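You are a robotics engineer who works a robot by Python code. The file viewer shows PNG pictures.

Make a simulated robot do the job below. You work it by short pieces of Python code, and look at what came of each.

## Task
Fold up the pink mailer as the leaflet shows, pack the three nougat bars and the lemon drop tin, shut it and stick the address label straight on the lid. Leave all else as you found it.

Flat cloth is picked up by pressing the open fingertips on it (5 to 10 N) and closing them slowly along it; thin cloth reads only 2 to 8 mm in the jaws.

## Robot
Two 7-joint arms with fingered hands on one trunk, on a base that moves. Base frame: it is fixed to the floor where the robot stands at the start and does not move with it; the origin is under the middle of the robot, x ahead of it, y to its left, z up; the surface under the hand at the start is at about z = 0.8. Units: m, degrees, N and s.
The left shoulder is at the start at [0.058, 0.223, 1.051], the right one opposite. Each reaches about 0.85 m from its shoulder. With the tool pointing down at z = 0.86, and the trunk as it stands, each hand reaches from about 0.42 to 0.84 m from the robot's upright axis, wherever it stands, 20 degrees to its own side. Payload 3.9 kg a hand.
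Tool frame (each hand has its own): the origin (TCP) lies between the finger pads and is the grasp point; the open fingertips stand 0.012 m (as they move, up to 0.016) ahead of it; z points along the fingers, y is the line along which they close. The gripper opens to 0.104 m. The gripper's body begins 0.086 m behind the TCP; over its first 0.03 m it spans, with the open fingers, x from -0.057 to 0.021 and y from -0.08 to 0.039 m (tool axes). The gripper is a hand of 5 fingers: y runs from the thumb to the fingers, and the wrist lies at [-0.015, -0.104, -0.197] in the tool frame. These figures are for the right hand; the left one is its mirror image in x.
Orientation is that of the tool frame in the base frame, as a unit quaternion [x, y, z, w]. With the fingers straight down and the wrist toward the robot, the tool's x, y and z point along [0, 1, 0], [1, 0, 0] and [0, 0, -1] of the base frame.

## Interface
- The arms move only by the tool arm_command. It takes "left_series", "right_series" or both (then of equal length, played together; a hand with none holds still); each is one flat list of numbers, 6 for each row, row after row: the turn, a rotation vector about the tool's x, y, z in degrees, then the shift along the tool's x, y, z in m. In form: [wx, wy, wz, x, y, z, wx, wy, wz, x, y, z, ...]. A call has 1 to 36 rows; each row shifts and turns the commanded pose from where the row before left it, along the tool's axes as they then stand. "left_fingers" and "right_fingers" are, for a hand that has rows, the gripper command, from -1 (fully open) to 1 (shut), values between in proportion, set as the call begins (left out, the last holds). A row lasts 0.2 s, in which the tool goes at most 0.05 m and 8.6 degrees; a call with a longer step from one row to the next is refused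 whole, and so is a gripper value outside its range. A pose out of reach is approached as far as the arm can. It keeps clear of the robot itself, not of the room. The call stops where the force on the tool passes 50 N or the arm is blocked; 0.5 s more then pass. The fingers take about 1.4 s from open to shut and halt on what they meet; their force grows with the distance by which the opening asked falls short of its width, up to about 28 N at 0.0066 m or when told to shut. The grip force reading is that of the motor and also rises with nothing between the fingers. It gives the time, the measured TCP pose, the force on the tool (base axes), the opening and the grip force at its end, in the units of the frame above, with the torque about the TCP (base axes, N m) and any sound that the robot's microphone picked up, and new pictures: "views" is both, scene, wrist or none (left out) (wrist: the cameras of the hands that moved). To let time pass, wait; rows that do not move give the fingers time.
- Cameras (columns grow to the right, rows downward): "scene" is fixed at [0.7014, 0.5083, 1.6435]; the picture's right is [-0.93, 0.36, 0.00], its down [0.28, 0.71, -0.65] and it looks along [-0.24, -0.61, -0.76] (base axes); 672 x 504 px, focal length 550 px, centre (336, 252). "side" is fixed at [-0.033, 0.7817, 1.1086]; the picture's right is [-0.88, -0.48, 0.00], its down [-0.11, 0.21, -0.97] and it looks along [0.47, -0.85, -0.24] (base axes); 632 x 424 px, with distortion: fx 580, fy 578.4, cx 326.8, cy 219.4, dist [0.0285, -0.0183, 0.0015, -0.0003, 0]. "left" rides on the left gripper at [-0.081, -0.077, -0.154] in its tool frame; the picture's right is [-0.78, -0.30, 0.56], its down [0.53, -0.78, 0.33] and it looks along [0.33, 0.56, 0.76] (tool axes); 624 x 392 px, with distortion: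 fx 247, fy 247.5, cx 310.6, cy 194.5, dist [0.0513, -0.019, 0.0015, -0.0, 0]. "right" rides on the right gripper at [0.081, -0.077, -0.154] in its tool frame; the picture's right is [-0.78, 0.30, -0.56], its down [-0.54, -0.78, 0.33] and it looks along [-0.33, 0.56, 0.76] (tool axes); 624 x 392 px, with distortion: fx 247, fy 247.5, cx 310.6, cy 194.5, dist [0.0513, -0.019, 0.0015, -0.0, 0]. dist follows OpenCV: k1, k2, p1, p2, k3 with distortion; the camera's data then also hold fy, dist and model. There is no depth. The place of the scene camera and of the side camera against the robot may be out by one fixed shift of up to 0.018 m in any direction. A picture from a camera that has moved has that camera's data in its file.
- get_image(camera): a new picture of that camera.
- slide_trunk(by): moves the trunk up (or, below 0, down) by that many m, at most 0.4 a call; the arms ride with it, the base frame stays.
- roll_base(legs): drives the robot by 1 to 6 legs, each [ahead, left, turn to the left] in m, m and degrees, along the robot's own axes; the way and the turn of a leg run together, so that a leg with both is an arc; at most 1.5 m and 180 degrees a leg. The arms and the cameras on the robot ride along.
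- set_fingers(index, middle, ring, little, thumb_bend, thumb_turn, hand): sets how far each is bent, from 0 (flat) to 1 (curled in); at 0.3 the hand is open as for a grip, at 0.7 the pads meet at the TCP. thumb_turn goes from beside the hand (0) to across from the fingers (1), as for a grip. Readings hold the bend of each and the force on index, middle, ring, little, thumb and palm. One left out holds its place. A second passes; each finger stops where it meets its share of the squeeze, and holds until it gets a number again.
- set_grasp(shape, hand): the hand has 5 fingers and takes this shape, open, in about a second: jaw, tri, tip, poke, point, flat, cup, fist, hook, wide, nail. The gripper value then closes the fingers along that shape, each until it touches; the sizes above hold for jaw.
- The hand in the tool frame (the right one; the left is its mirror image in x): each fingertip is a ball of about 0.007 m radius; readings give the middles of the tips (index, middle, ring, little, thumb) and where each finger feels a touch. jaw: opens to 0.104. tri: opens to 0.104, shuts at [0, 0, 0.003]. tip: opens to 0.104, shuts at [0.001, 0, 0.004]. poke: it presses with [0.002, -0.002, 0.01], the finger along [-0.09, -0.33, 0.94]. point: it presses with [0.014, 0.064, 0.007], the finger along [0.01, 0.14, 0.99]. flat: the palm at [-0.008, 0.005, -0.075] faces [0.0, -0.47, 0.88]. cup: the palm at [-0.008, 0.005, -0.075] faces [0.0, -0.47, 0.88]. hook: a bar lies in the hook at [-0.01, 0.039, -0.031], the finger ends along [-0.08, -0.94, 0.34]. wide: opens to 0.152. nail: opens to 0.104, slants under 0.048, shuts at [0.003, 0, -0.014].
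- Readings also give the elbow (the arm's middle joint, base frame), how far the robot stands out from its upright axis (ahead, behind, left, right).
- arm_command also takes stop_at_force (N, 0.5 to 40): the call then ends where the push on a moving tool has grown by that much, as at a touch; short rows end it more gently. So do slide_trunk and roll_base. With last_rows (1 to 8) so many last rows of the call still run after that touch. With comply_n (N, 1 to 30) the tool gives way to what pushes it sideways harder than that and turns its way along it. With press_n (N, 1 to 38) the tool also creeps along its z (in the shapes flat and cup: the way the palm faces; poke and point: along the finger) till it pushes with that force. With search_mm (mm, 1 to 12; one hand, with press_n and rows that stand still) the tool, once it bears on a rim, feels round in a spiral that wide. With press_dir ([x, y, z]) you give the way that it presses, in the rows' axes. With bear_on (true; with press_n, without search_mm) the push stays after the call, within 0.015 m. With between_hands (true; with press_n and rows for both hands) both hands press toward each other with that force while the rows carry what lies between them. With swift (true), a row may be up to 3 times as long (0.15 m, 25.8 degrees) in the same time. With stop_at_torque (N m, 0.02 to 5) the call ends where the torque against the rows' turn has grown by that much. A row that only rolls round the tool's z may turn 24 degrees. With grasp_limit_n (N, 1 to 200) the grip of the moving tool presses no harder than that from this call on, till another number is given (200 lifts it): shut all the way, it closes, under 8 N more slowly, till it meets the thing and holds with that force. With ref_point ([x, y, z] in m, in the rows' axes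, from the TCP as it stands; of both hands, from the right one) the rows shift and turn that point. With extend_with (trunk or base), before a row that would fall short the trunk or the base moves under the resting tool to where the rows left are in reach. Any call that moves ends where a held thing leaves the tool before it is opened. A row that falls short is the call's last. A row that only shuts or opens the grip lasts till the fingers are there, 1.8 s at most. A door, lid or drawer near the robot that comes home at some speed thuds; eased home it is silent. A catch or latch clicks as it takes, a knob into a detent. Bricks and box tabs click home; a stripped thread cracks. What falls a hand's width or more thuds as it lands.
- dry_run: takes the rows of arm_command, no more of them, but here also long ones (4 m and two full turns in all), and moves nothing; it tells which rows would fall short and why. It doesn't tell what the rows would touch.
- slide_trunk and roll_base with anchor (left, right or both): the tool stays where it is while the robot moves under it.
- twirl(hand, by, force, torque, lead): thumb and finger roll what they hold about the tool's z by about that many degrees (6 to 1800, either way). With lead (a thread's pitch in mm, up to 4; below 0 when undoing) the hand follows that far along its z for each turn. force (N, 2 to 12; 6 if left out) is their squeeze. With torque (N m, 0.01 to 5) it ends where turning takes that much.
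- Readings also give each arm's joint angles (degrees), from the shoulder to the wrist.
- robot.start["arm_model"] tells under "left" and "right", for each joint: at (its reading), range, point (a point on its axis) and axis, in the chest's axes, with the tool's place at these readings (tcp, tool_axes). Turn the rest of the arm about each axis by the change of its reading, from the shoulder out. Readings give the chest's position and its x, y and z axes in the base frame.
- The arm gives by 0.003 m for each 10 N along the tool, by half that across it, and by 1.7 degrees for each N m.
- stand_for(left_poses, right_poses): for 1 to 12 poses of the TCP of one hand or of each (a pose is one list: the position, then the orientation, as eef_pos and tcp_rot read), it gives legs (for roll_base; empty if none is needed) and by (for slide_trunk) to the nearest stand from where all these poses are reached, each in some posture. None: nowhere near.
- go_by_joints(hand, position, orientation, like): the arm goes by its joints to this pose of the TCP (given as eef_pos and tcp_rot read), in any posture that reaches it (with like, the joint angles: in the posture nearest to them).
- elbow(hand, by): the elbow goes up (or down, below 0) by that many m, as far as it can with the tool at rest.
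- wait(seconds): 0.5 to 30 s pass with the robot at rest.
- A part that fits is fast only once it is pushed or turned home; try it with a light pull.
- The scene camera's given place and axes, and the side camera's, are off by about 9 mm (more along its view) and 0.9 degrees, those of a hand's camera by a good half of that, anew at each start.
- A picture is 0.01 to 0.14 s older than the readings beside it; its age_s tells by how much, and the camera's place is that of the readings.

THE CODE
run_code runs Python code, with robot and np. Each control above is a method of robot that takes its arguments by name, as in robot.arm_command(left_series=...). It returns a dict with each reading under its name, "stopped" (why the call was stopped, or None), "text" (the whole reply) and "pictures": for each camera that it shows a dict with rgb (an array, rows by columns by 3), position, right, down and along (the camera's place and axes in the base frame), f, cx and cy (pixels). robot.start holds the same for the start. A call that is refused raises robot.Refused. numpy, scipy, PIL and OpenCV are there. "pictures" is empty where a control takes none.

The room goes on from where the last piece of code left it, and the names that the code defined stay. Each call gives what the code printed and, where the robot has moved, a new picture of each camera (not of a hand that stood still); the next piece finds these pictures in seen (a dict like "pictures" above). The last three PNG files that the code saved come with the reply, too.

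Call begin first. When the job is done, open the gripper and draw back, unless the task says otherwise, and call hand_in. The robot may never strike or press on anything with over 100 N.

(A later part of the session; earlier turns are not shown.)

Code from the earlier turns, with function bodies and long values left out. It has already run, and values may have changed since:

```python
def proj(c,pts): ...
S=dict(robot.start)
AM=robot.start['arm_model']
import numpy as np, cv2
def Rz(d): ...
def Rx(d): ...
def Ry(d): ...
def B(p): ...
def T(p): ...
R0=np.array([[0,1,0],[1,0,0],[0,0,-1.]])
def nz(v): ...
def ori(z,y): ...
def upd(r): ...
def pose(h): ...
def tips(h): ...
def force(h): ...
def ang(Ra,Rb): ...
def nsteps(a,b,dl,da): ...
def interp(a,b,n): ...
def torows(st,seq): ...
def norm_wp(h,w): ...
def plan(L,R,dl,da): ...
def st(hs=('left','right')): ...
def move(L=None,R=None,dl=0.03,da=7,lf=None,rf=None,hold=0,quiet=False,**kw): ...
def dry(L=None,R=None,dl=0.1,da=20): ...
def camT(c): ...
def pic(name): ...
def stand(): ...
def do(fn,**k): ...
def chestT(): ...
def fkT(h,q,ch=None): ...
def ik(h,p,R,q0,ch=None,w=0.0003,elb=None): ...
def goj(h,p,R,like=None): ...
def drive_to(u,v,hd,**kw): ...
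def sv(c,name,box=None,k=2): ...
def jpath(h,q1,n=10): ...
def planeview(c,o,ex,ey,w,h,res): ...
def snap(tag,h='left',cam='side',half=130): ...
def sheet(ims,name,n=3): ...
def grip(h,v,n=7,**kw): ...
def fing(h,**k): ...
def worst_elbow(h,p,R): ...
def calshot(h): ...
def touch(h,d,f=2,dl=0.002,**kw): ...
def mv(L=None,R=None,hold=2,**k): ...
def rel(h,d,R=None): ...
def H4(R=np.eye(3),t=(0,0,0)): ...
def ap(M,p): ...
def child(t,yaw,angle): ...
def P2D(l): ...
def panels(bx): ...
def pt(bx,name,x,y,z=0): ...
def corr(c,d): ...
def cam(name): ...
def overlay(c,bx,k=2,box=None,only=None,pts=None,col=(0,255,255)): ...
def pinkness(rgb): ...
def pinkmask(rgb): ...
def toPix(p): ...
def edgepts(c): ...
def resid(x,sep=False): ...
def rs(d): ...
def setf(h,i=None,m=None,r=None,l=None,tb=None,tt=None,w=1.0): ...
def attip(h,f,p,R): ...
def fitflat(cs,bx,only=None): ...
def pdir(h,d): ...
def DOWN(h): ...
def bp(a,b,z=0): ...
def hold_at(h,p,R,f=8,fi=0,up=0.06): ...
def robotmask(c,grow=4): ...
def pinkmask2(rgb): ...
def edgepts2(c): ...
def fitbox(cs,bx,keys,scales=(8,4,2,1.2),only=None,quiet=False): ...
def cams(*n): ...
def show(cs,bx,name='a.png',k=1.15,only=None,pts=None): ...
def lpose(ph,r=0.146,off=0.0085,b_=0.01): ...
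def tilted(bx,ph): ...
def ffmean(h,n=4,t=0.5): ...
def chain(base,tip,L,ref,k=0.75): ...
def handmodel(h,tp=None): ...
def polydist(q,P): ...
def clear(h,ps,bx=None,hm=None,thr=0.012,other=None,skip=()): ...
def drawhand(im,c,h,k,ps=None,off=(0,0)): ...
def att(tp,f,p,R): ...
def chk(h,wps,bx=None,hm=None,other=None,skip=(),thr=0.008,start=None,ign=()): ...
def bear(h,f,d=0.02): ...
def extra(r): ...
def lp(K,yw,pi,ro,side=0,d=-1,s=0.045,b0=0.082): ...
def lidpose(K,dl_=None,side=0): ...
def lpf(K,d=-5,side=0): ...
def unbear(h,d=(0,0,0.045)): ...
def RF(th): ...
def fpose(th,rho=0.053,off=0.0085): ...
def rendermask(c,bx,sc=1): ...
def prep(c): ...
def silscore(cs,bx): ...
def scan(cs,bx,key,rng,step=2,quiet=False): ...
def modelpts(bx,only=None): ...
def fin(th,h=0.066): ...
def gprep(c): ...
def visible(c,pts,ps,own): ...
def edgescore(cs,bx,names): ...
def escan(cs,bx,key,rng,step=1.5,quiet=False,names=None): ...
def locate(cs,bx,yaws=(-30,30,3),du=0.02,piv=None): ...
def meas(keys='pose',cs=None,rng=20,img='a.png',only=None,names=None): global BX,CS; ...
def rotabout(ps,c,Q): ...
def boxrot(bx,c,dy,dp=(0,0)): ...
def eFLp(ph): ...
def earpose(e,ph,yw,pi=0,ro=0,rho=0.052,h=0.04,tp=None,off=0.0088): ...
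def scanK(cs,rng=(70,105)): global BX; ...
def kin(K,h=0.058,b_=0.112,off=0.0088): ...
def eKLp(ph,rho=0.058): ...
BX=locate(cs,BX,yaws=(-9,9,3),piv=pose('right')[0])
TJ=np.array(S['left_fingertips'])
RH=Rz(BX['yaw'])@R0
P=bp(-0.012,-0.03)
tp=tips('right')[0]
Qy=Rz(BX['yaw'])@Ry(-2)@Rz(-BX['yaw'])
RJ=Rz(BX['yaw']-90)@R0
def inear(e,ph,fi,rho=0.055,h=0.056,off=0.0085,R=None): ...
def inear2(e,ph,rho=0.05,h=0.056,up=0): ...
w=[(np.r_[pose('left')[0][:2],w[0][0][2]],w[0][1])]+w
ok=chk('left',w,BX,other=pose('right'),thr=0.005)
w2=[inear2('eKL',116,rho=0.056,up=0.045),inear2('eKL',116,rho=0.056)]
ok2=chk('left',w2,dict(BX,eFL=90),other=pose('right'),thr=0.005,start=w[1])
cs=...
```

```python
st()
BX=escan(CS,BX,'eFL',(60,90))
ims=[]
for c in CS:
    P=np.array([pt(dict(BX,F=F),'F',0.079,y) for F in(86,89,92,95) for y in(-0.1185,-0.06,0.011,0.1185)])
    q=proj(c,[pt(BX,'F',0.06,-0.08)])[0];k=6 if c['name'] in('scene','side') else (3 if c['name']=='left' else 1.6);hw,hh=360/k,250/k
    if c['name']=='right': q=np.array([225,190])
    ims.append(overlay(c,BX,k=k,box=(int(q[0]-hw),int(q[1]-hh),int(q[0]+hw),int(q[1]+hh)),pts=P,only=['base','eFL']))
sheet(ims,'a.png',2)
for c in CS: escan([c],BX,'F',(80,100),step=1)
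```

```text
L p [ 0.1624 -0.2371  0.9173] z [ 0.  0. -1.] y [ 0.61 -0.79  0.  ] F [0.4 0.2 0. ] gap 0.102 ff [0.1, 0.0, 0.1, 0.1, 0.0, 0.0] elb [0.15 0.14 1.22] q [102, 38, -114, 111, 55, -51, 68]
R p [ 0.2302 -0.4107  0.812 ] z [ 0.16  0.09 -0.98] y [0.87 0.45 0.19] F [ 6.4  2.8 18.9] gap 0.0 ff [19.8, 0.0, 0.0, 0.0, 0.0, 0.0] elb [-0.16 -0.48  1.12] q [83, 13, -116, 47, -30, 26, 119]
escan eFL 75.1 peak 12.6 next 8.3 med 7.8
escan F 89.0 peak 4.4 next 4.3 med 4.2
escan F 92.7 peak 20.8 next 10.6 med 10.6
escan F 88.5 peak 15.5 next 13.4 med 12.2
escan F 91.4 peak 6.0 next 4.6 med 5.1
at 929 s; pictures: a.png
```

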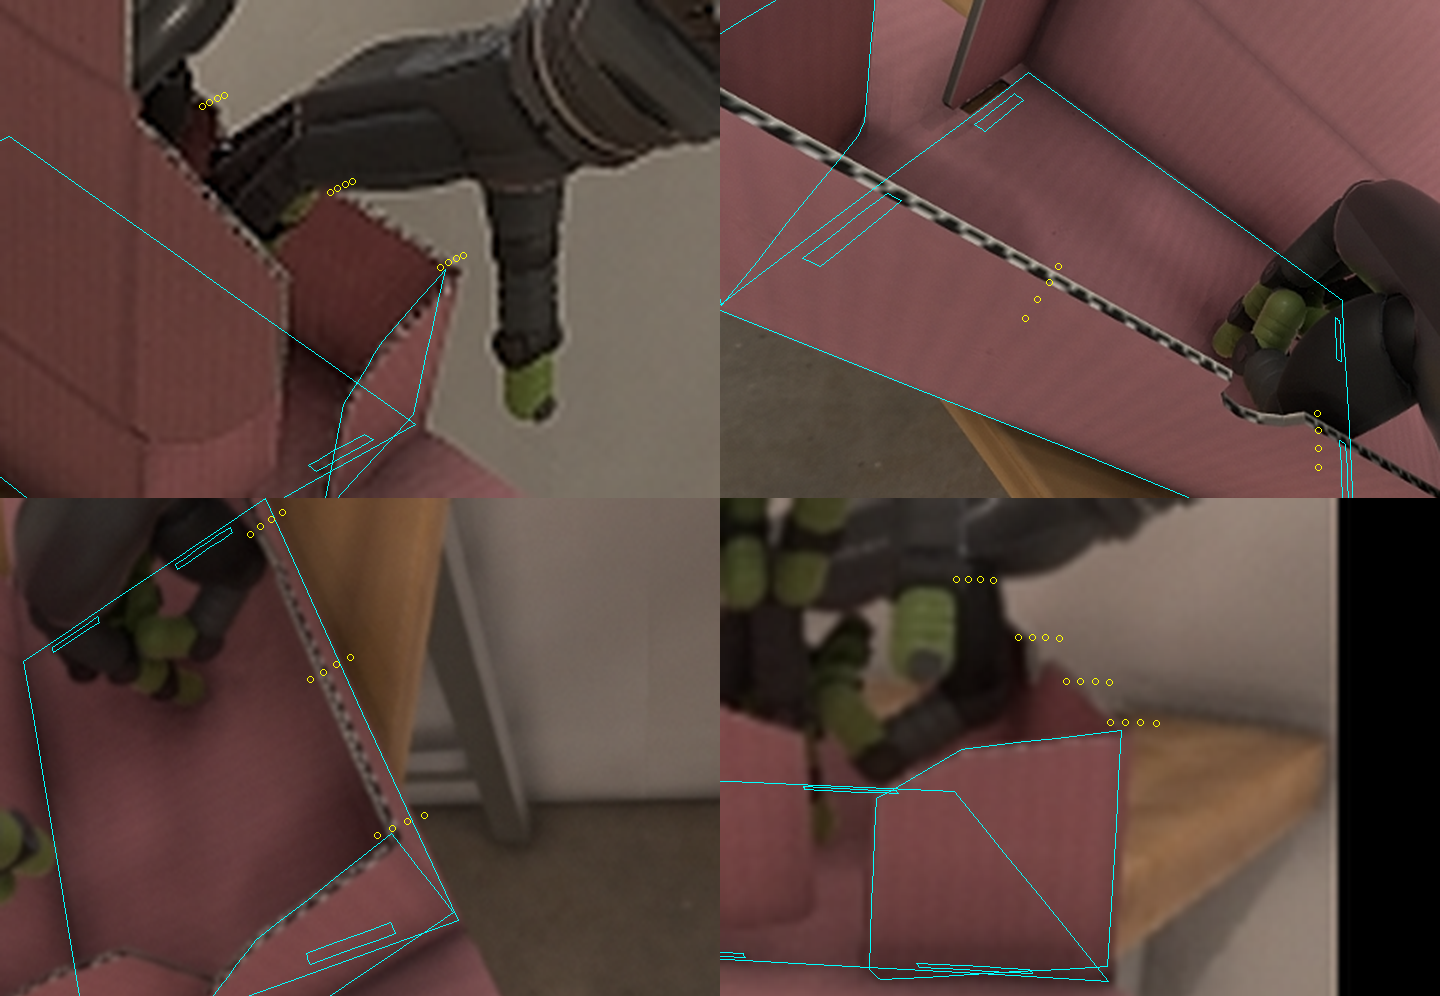

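```python
def lean(deg,dp=(0,0,0),f=20):
    Qy=Rz(BX['yaw'])@Ry(deg)@Rz(-BX['yaw'])
    w=rotabout(pose('right'),tips('right')[0],Qy);w=(w[0]+np.array(dp),w[1])
    mv(R=w,da=1.5,dl=0.002,hold=4,press_n=f,press_dir=DOWN('right'),bear_on=True)
lean(-4)
grip('left',0.1,7);TJ2=np.array(S['left_fingertips'])
meas('pose F:10',img=None)
def thear(ph,up=0,rho=0.052,h=0.05):
    p,R=att(TJ2,4,pt(dict(BX,eFL=ph),'eFL',rho,h,-0.0085),Rz(BX['yaw']-90)@R0);return (p+[0,0,up],R)
w=[thear(62,up=0.06),thear(62)]
if chk('left',w,BX,other=pose('right'),thr=0.004):
    mv(L=w,dl=0.015,quiet=True)
    mv(L=[thear(p) for p in(75,88,99)],dl=0.004,hold=5,stop_at_force=5)
    BX['eFL']=98;meas('eFL:14',img=None)
    mv(L=[thear(80),thear(80,up=0.06)],dl=0.012,quiet=True)
    BX.update(eFL=88)
    cs=cams();meas('pose',cs=cs,img=None);meas('F:10 eFL:14 eKL:14',cs=cs);st()
```

```text
R p [ 0.2275 -0.4098  0.8125] z [ 0.22  0.12 -0.97] y [0.86 0.45 0.25] F [-0.3  1.5 21.2] gap 0.0 ff [20.6, 0.1, 0.0, 0.0, 0.5, 0.0] elb [-0.17 -0.49  1.1 ] q [81, 16, -112, 49, -29, 25, 114]
  err right [-0.0026  0.001   0.    ] 0.7
fit {'u': 0.2246, 'v': -0.3788, 'yaw': 27.5} inl [248, 421, 277, 140] / [573, 1135, 860, 983] med 0.71
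escan F 85.1 peak 43.1 next 28.5 med 29.2
chk left ok
L p [ 0.1574 -0.3143  0.8573] z [-0. -0. -1.] y [ 0.46 -0.89  0.  ] F [ 0.3 -0.9  0. ] gap 0.0472 ff [0.0, 0.0, 0.1, 0.0, 0.1, 0.0] elb [0.15 0.06 1.17] q [94, 25, -114, 94, 56, -40, 58]
escan eFL 94.8 peak 12.4 next 11.0 med 10.0
fit {'u': 0.2244, 'v': -0.3795, 'yaw': 27.5} inl [252, 429, 260, 167] / [570, 1273, 828, 989] med 0.53
escan F 83.6 peak 44.6 next 29.6 med 31.1
escan eFL 87.5 peak 13.7 next 10.3 med 10.1
escan eKL 89.8 peak 11.4 next 9.8 med 9.2
L p [ 0.1476 -0.3024  0.9168] z [ 0.    0.01 -1.  ] y [ 0.46 -0.89 -0.  ] F [-0.1 -0.2  0.1] gap 0.0472 ff [0.0, 0.0, 0.1, 0.0, 0.0, 0.1] elb [0.15 0.08 1.21] q [100, 28, -112, 100, 62, -45, 56]
R p [ 0.2237 -0.413   0.8132] z [ 0.22  0.12 -0.97] y [0.86 0.45 0.25] F [-6.2 -1.  19.6] gap 0.0 ff [20.3, 0.0, 0.0, 0.0, 1.3, 0.0] elb [-0.17 -0.49  1.11] q [80, 16, -112, 49, -29, 25, 113]
at 945 s; pictures: scene, right, left, side, a.png
```

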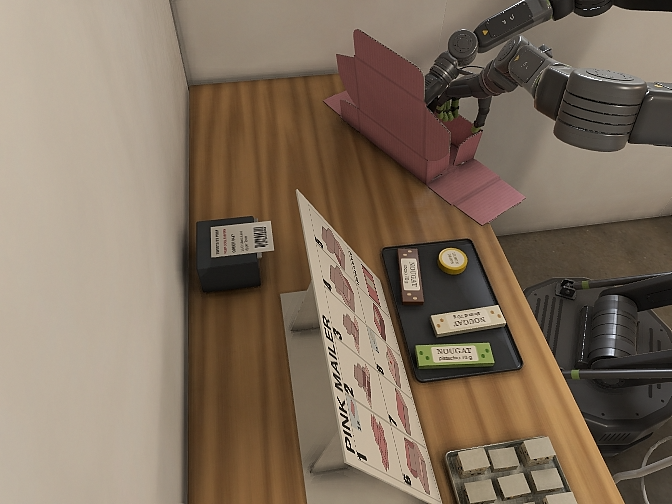

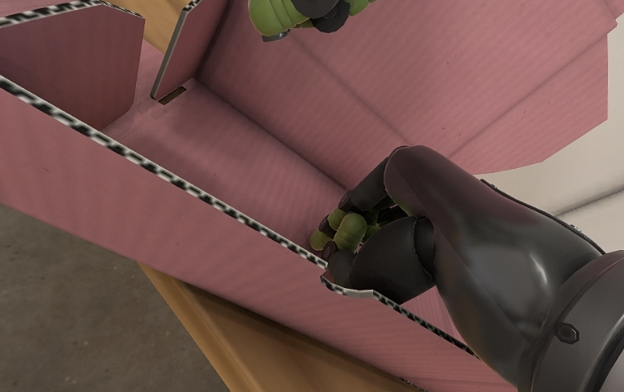

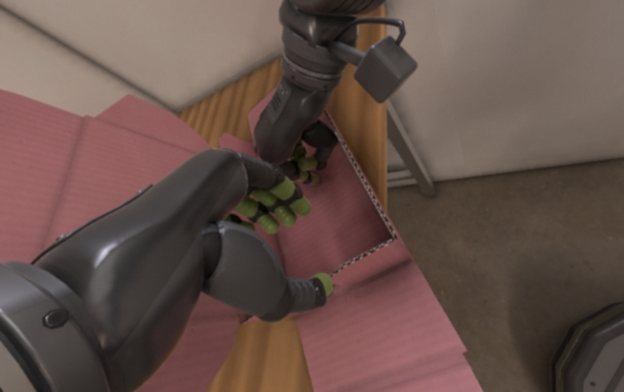

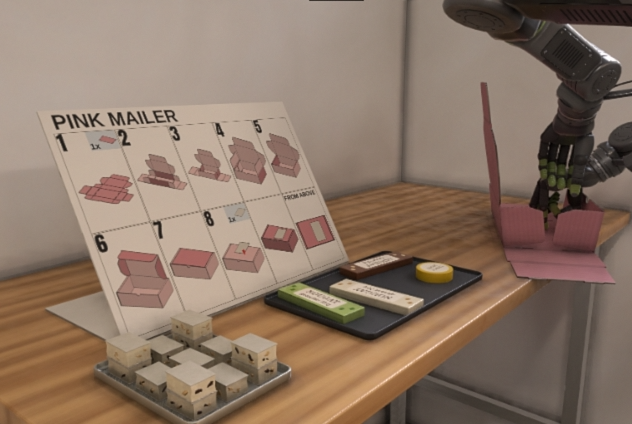

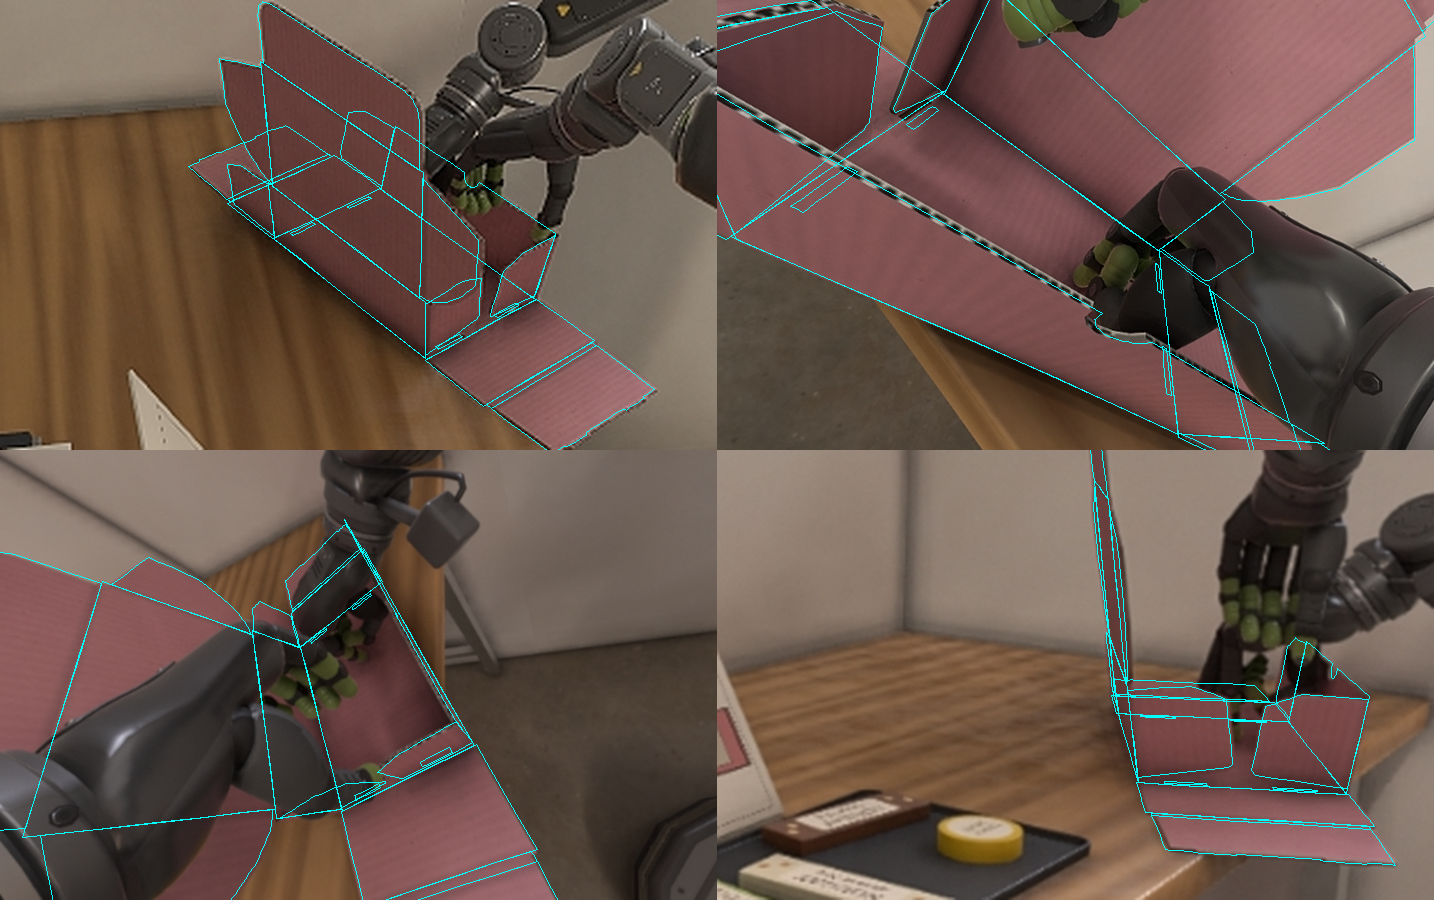

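```python
BX.update(u=0.2245,v=-0.3795,yaw=27.6)
db=Rz(BX['yaw'])@np.array([0,1,0.]);da_=Rz(BX['yaw'])@np.array([1,0,0.])
w=[rel('left',db*0.08+[0,0,0.02]),rel('left',db*0.17+[0,0,0.02])]
chk('left',w,BX,other=pose('right'))
mv(L=w,quiet=True)
do('set_grasp',shape='flat',hand='left');do('wait',seconds=1)
TF=np.array(S['left_fingertips']);print(TF.round(4),S['left_bend'])
def flapst(t,s='L'):
    # t: 0..90 wall rises, 90..270 inner wall rolls
    lead=np.interp(t,[0,20,90],[0,8,10]);Lw=min(t,90);th=lead+max(0,t-90)
    return dict(BX,**{s:Lw,s+'1':th/2,s+'2':th/2})
def flp(t,d=0.047,a=-0.02):
    b_=flapst(t);pi=np.interp(t,[0,30,90,170],[-23,-20,-5,12])
    return att(TF,1,pt(b_,'L2',d,-a,-0.0085),Rz(BX['yaw']-90)@Ry(pi)@R0)
print(pt(BX,'L2',0.047,0.02),bp(-0.02,0.2545))
p0=flp(0);p0=(p0[0]+[0,0,-0.012],p0[1])
w=[(p0[0]+db*0.06+[0,0,0.1],p0[1]),(p0[0]+db*0.06,p0[1]),p0]
print([x[0].round(3) for x in w])
chk('left',w,BX,other=pose('right'))
ts=[5,15,30,45,60,75,90,110,130,150,170]
chk('left',[flp(t) for t in ts],[flapst(t) for t in ts],other=pose('right'),start=p0,skip=('L2',))
dry(L=w+[flp(t) for t in ts])
```

```text
chk left ok
[[-0.0118  0.0955 -0.0251]
 [ 0.0116  0.1054 -0.0187]
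 [ 0.0329  0.0965 -0.0242]
 [ 0.0547  0.0752 -0.0372]
 [-0.0425  0.0562 -0.0474]] [0.0, 0.0, 0.0, 0.0, 0.32, 0.0]
[ 0.08886709 -0.16322711  0.8015    ] [ 0.08886709 -0.16322711  0.8015    ]
[array([ 0.009, -0.036,  0.823]), array([ 0.009, -0.036,  0.723]), array([ 0.037, -0.089,  0.723])]
 wp 0 ik 0.006 elb  []
 wp 2 ik 0.0 elb  [(1, 'indexM', 'L2'), (2, 'indexD', 'L2'), (6, 'middleM', 'L2'), (6, 'ringM', 'L2'), (7, 'ringD', 'L2')]
chk left see above
chk left ok
left hand would fall short: row 1, 2, 3 (row 1: joint 4 at its end (1 is at the shoulder); short by 0.038 m and 5.0 degrees; another posture of the arm reaches the last pose; with extend_with the robot looks for a place from which the rows are in reach)
left fingertips at the last pose, as now bent (base frame): [[0.086, -0.354, 0.903], [0.11, -0.355, 0.895], [0.129, -0.342, 0.901], [0.145, -0.317, 0.919], [0.046, -0.33, 0.933]]
at 949 s; pictures: scene, right, left, side
```

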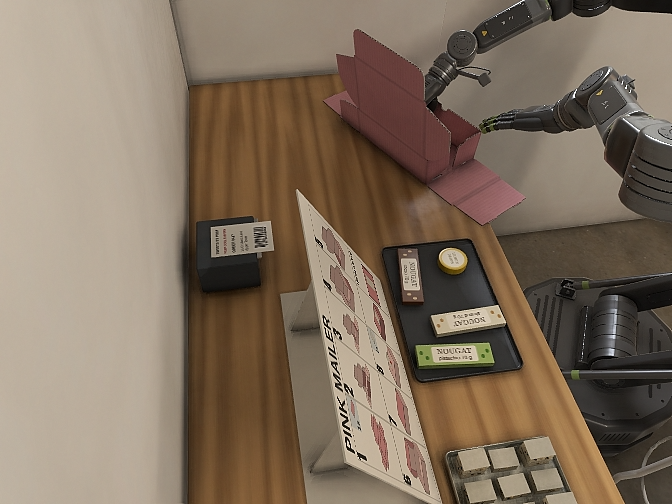

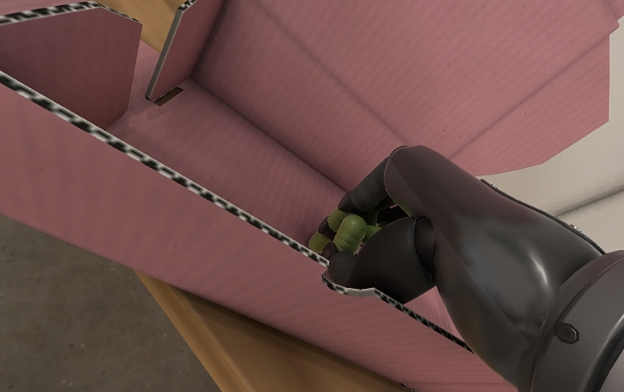

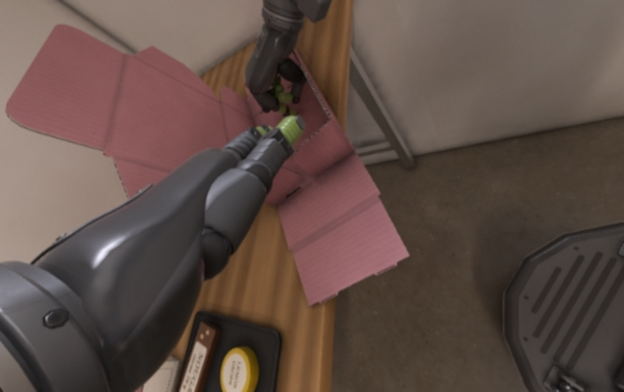

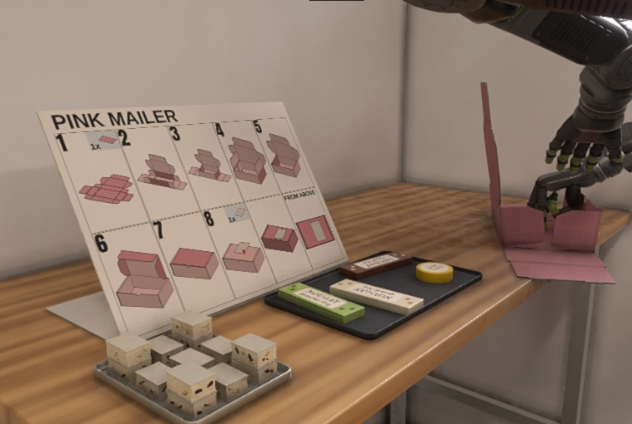

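```python
def fpos(a,b,z,pi): 
    P=bp(a,b);P[2]=z;return att(TF,1,P,Rz(BX['yaw']-90)@Ry(pi)@R0)
p0=fpos(-0.02,0.2545,0.776,-23)
w=[fpos(-0.02,0.24,0.86,-5),fpos(-0.02,0.302,0.825,-10),fpos(-0.02,0.304,0.776,-20),p0]
ok=chk('left',w,BX,other=pose('right'),thr=0.005)
r=dry(L=w+[flp(t) for t in ts])
if ok and 'fall short' not in r['text']:
    mv(L=w,dl=0.02);st(['right'])
    meas('pose F:10 L:6')
```

```text
chk left ok
every row is in reach
left fingertips at the last pose, as now bent (base frame): [[0.086, -0.354, 0.903], [0.11, -0.355, 0.895], [0.129, -0.341, 0.901], [0.145, -0.317, 0.919], [0.046, -0.33, 0.933]]
L p [ 0.0349 -0.0887  0.7174] z [ 0.18 -0.35 -0.92] y [ 0.42 -0.82  0.39] F [0.3 0.7 0.3] gap 0.0959 ff [0.0, 0.0, 0.1, 0.0, 0.1, 0.0] elb [0.07 0.29 1.04] q [49, 60, -116, 120, -51, -46, 111]
  err left [-0.0022  0.0004 -0.0002] 0.4
R p [ 0.2244 -0.4117  0.8122] z [ 0.22  0.12 -0.97] y [0.85 0.45 0.25] F [-2.7 -1.8 20. ] gap 0.0 ff [19.6, 0.0, 0.1, 0.1, 0.7, 0.1] elb [-0.18 -0.49  1.1 ] q [81, 16, -112, 49, -29, 25, 114]
fit {'u': 0.2238, 'v': -0.3784, 'yaw': 27.5} inl [241, 417, 185, 36] / [683, 1089, 433, 714] med 0.57
escan F 84.4 peak 38.3 next 22.8 med 25.6
escan L -5.0 peak 29.0 next 27.4 med 26.5
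at 953 s; pictures: scene, left, side, a.png
```

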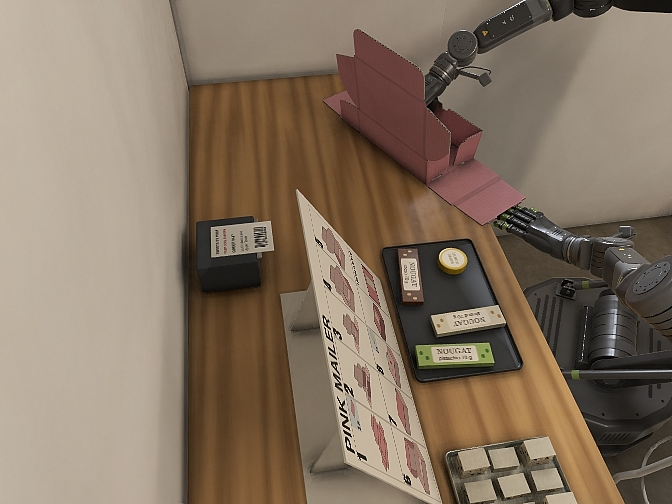

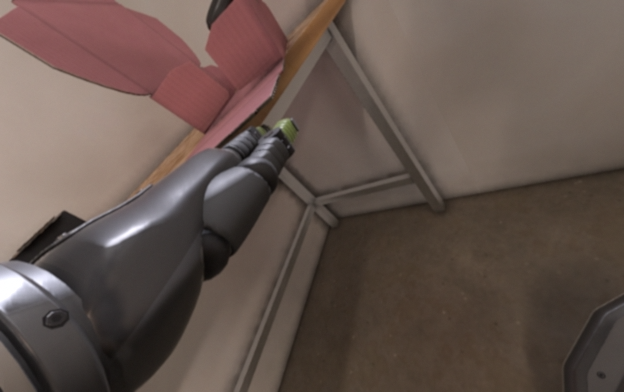

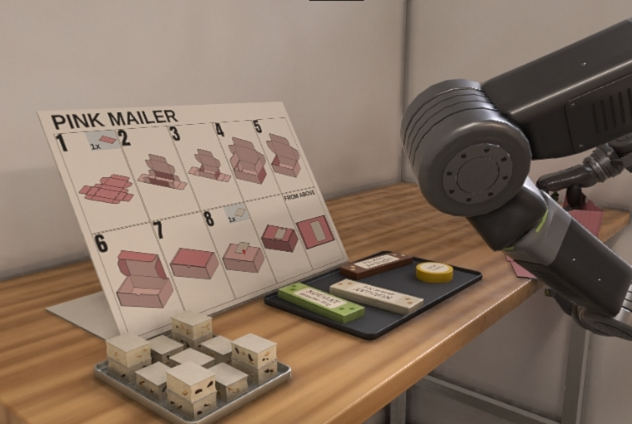

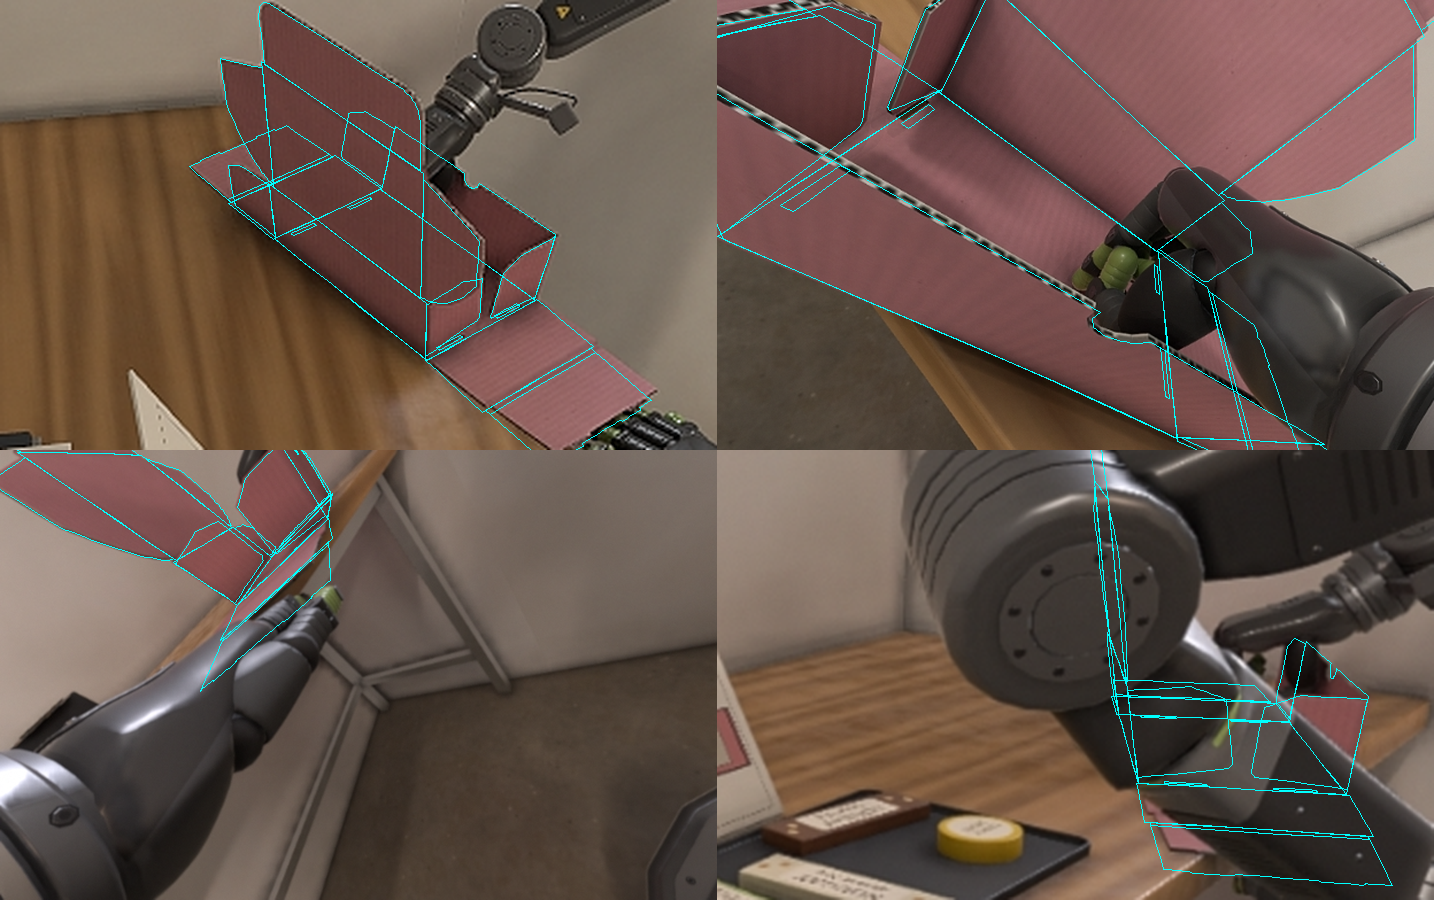

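```python
BX['L']=0
mv(L=[flp(t) for t in(0,8,16,25,35,45,55,65,75)],dl=0.005,stop_at_force=8)
st(['right']);print(np.round(S['left_fingertips'],4))
def scan2(cs,s,Lr,Tr,step=3):
    global BX
    best=None
    for Lw in np.arange(Lr[0],Lr[1]+.1,step):
        sc=edgescore(cs,dict(BX,**{s:Lw}),[s])
        for th in np.arange(Tr[0],Tr[1]+.1,step):
            b_=dict(BX,**{s:Lw,s+'1':th/2,s+'2':th/2});x=sc+edgescore(cs,b_,[s+'2'])
            if best is None or x>best[0]:best=(x,Lw,th)
    BX.update({s:best[1],s+'1':best[2]/2,s+'2':best[2]/2});print(s,'wall,roll',np.round(best,1))
cs=cams();scan2(cs,'L',(55,90),(0,36));meas('all',cs=cs)
```

```text
L p [ 0.0786 -0.1662  0.8964] z [ 0.07 -0.14 -0.99] y [ 0.46 -0.87  0.16] F [-0.2  1.3  0.5] gap 0.0959 ff [0.0, 0.7, 0.0, 0.0, 0.0, 0.0] elb [0.13 0.23 1.17] q [92, 55, -114, 135, 26, -51, 75]
R p [ 0.228  -0.4104  0.8135] z [ 0.22  0.12 -0.97] y [0.86 0.45 0.25] F [ 2.4  1.1 18.3] gap 0.0 ff [18.9, 0.1, 0.0, 0.0, 0.2, 0.0] elb [-0.17 -0.49  1.11] q [81, 16, -111, 49, -29, 25, 113]
[[-0.0118  0.0955 -0.0251]
 [ 0.0112  0.1048 -0.0168]
 [ 0.0329  0.0965 -0.0242]
 [ 0.0547  0.0752 -0.0372]
 [-0.04    0.0554 -0.0471]]
L wall,roll [31.2 76.   9. ]
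fit {'u': 0.2246, 'v': -0.3779, 'yaw': 27.3} inl [406, 943, 583, 299] / [579, 1198, 595, 949] med 0.65
at 966 s; pictures: scene, left, side, a.png
```

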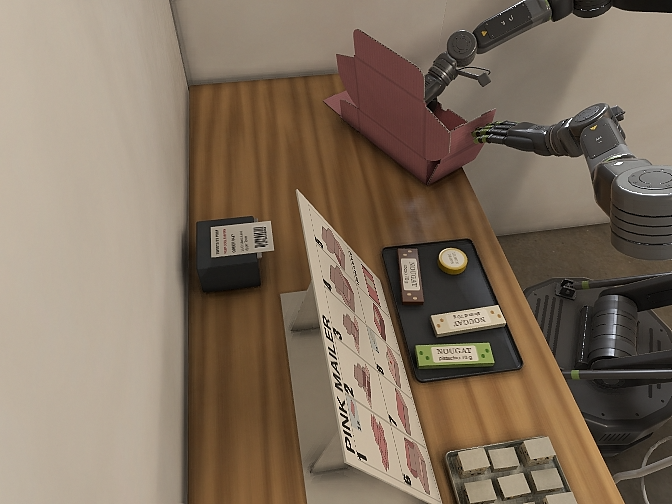

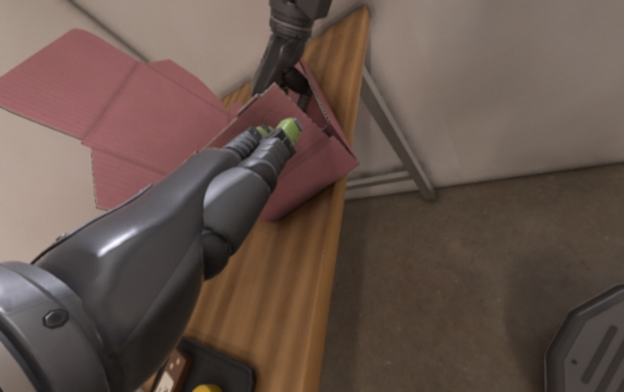

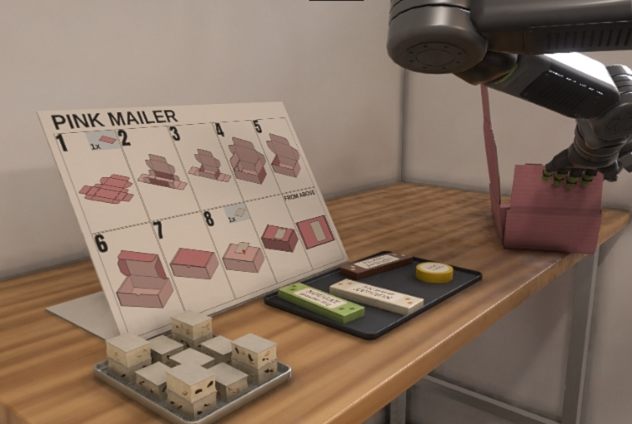

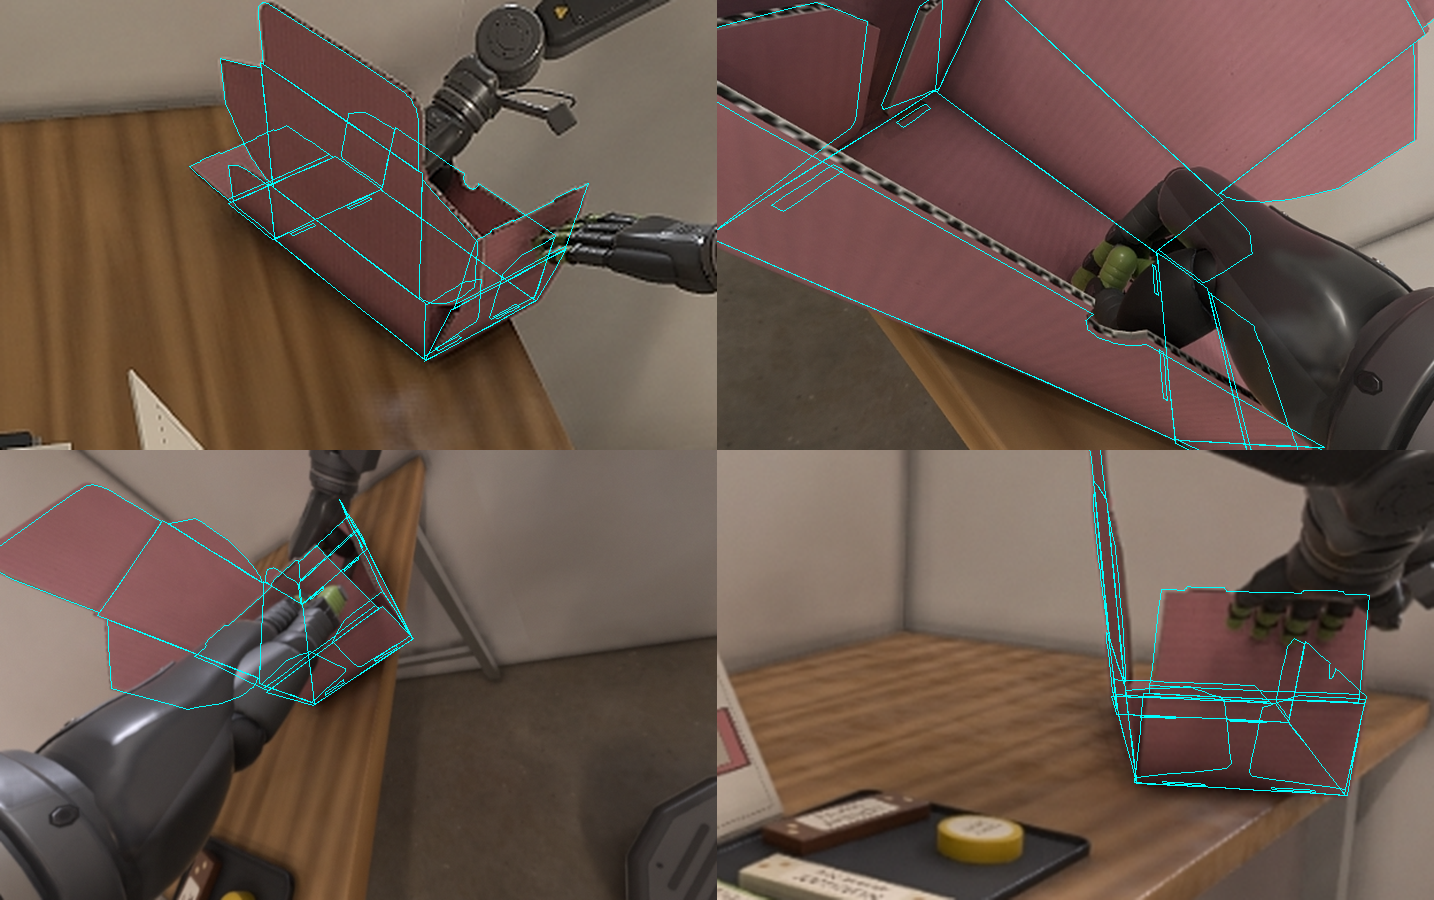

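```python
def flp(t,d=0.050,a=-0.012):
    b_=flapst(t);pi=np.interp(t,[0,30,90,170],[-23,-20,-5,12])
    return att(TF,1,pt(b_,'L2',d,-a,-0.0085),Rz(BX['yaw']-90)@Ry(pi)@R0)
ts=[85,95,108,120,135,150,162]
chk('left',[flp(t) for t in ts],[flapst(t) for t in ts],other=pose('right'),skip=('L2',))
mv(L=[flp(t) for t in ts],dl=0.005,stop_at_force=7)
st(['right']);print(np.round(S['left_fingertips'],4))
cs=cams();scan2(cs,'L',(80,98),(50,100));meas('all F:10',cs=cs)
```

```text
chk left ok
L p [ 0.1223 -0.2325  0.9042] z [-0.08  0.16 -0.98] y [ 0.45 -0.88 -0.17] F [-0.9  1.2  1. ] gap 0.0959 ff [0.0, 2.0, 0.0, 0.0, 0.0, 0.0] elb [0.15 0.11 1.23] q [104, 33, -116, 108, 72, -50, 52]
  err left [-0.0012  0.0007  0.0015] 0.3
R p [ 0.223  -0.413   0.8119] z [ 0.22  0.12 -0.97] y [0.86 0.45 0.25] F [-6.2 -0.3 20.9] gap 0.0 ff [20.6, 0.0, 0.0, 0.0, 1.4, 0.0] elb [-0.17 -0.49  1.11] q [81, 16, -112, 50, -28, 25, 113]
[[-0.0118  0.0955 -0.0251]
 [ 0.0108  0.106  -0.0191]
 [ 0.0329  0.0965 -0.0242]
 [ 0.0547  0.0752 -0.0372]
 [-0.04    0.0554 -0.0471]]
L wall,roll [29.7 92.  71. ]
fit {'u': 0.2243, 'v': -0.3777, 'yaw': 27.6} inl [337, 884, 561, 281] / [511, 1354, 611, 911] med 0.55
escan F 82.7 peak 35.6 next 24.1 med 24.4
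at 971 s; pictures: scene, right, left, side, a.png
```

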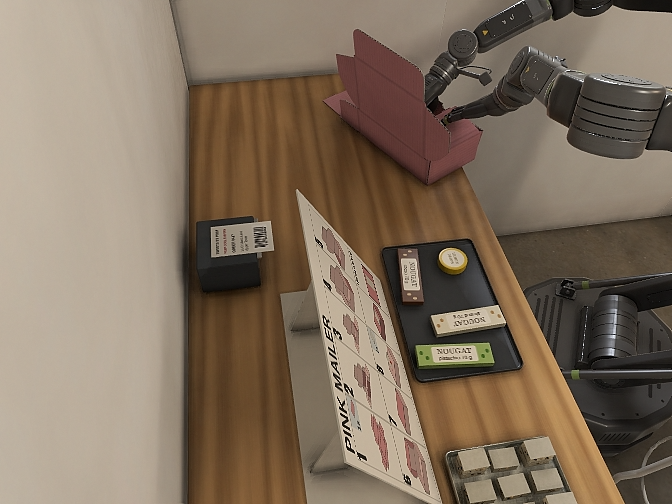

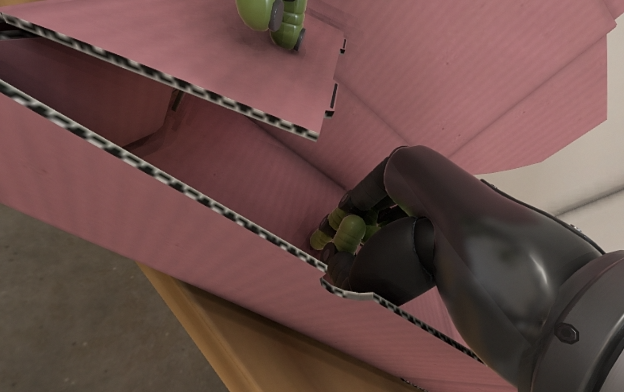

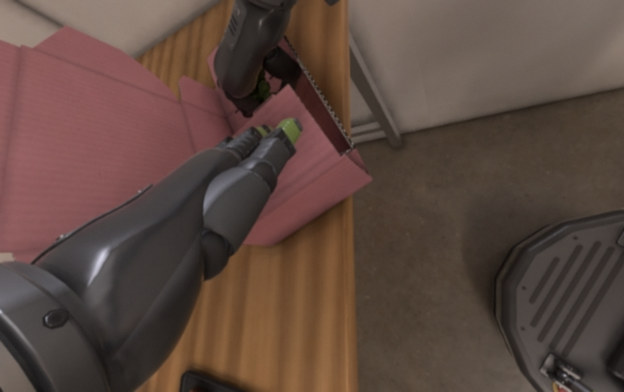

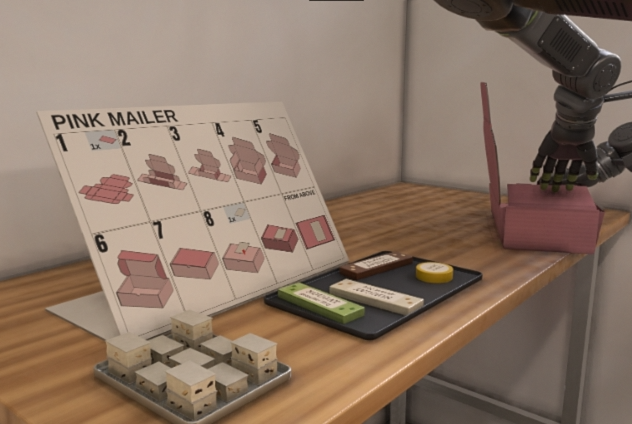

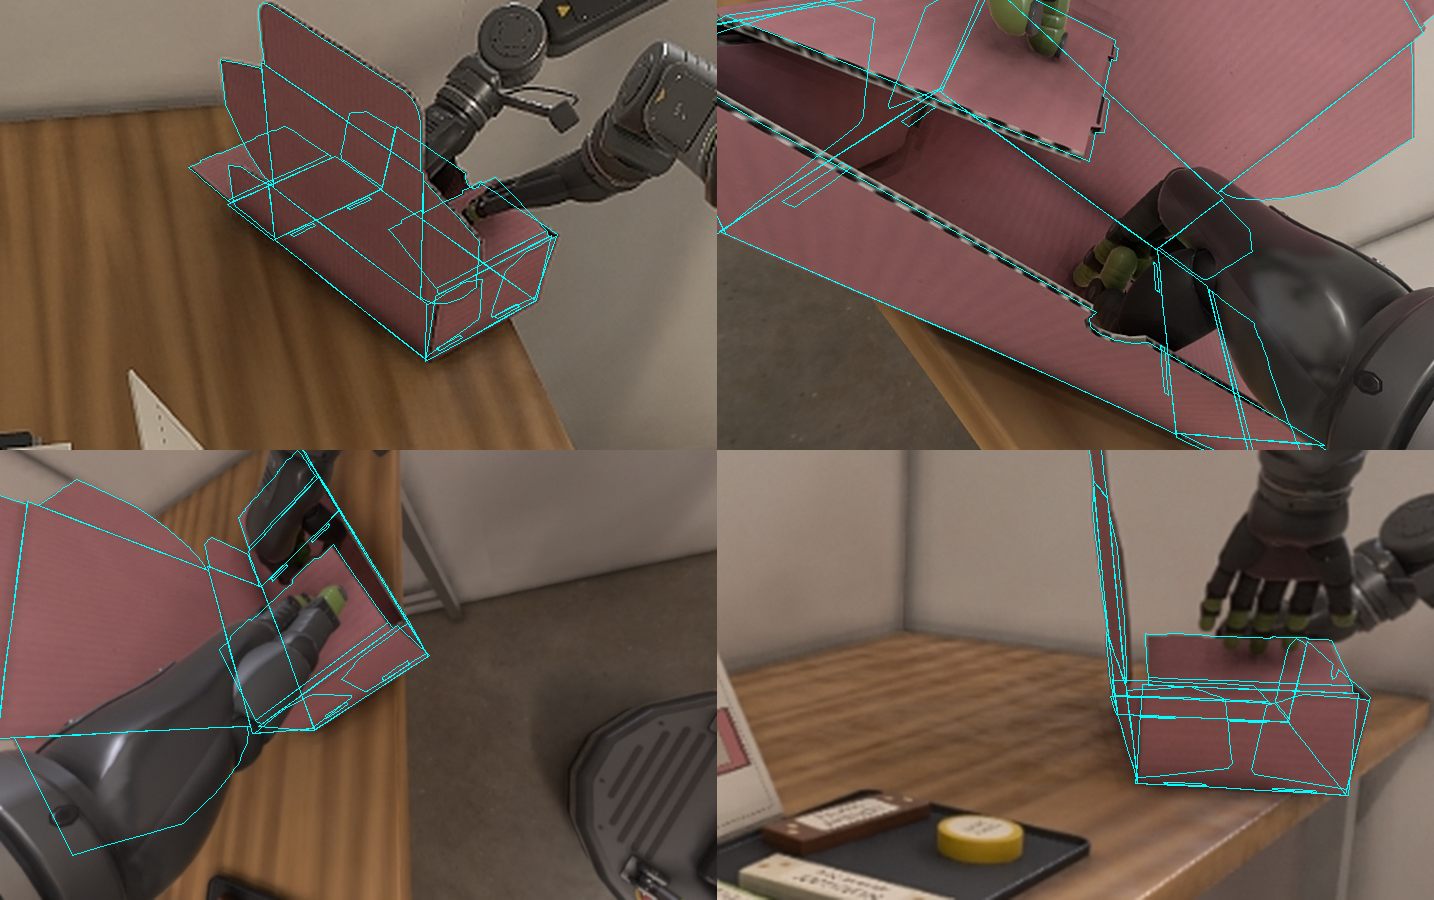

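```python
lean(2.5,dp=(0.001,0.0005,0))
def flp2(th,d=0.052,a=-0.008):
    b_=dict(BX,L=91,L1=th/2,L2=th/2);pi=np.interp(th,[80,115],[11,24])
    return att(TF,1,pt(b_,'L2',d,-a,-0.0085),Rz(BX['yaw']-90)@Ry(pi)@R0),b_
ths=[88,98,108,116]
chk('left',[flp2(t)[0] for t in ths],[flp2(t)[1] for t in ths],other=pose('right'),skip=('L2',))
mv(L=[flp2(t)[0] for t in ths],dl=0.004,stop_at_force=7)
st(['right'])
cs=cams();scan2(cs,'L',(74,98),(80,125));meas('F:10',cs=cs,img='b.png')
do('wait',seconds=6)
w=[flp2(90)[0],flp2(70)[0],flp(135),flp(115)];w.append((w[-1][0]+db*0.04+[0,0,0.02],w[-1][1]))
mv(L=w,dl=0.01,hold=4)
cs=cams();scan2(cs,'L',(55,90),(30,95));meas('all F:10',cs=cs)
```

```text
R p [ 0.2266 -0.4123  0.812 ] z [ 0.18  0.1  -0.98] y [0.86 0.46 0.21] F [-4.6 -0.6 19.9] gap 0.0 ff [19.2, 0.1, 0.0, 0.1, 0.0, 0.0] elb [-0.17 -0.49  1.11] q [83, 14, -115, 48, -29, 25, 117]
  err right [0.0025 0.0001 0.0001] 0.2
chk left ok
L p [ 0.1292 -0.2396  0.8964] z [-0.18  0.36 -0.92] y [ 0.42 -0.82 -0.4 ] F [-1.6  1.2  6. ] gap 0.0959 ff [0.0, 5.3, 0.0, 0.0, 0.0, 0.1] elb [0.15 0.07 1.23] q [103, 25, -115, 94, 90, -58, 37]
R p [ 0.2246 -0.4116  0.8124] z [ 0.19  0.1  -0.98] y [0.86 0.46 0.21] F [-6.1 -0.7 21.8] gap 0.0 ff [21.1, 0.0, 0.0, 0.0, 0.1, 0.0] elb [-0.17 -0.49  1.11] q [83, 14, -115, 48, -29, 25, 117]
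L wall,roll [ 33.  89. 107.]
escan F 83.1 peak 39.3 next 28.2 med 28.2
L p [ 0.0906 -0.1736  0.936 ] z [-0.01  0.01 -1.  ] y [ 0.47 -0.88 -0.01] F [ 1.   0.9 -0.4] gap 0.0959 ff [0.1, 0.0, 0.0, 0.1, 0.0, 0.0] elb [0.14 0.2  1.23] q [109, 48, -117, 130, 55, -51, 65]
L wall,roll [31. 70. 81.]
fit {'u': 0.2247, 'v': -0.3786, 'yaw': 27.5} inl [362, 944, 581, 293] / [535, 1502, 633, 998] med 0.62
escan F 90.8 peak 33.4 next 21.7 med 20.5
at 985 s; pictures: scene, right, left, side, b.png, a.png
```

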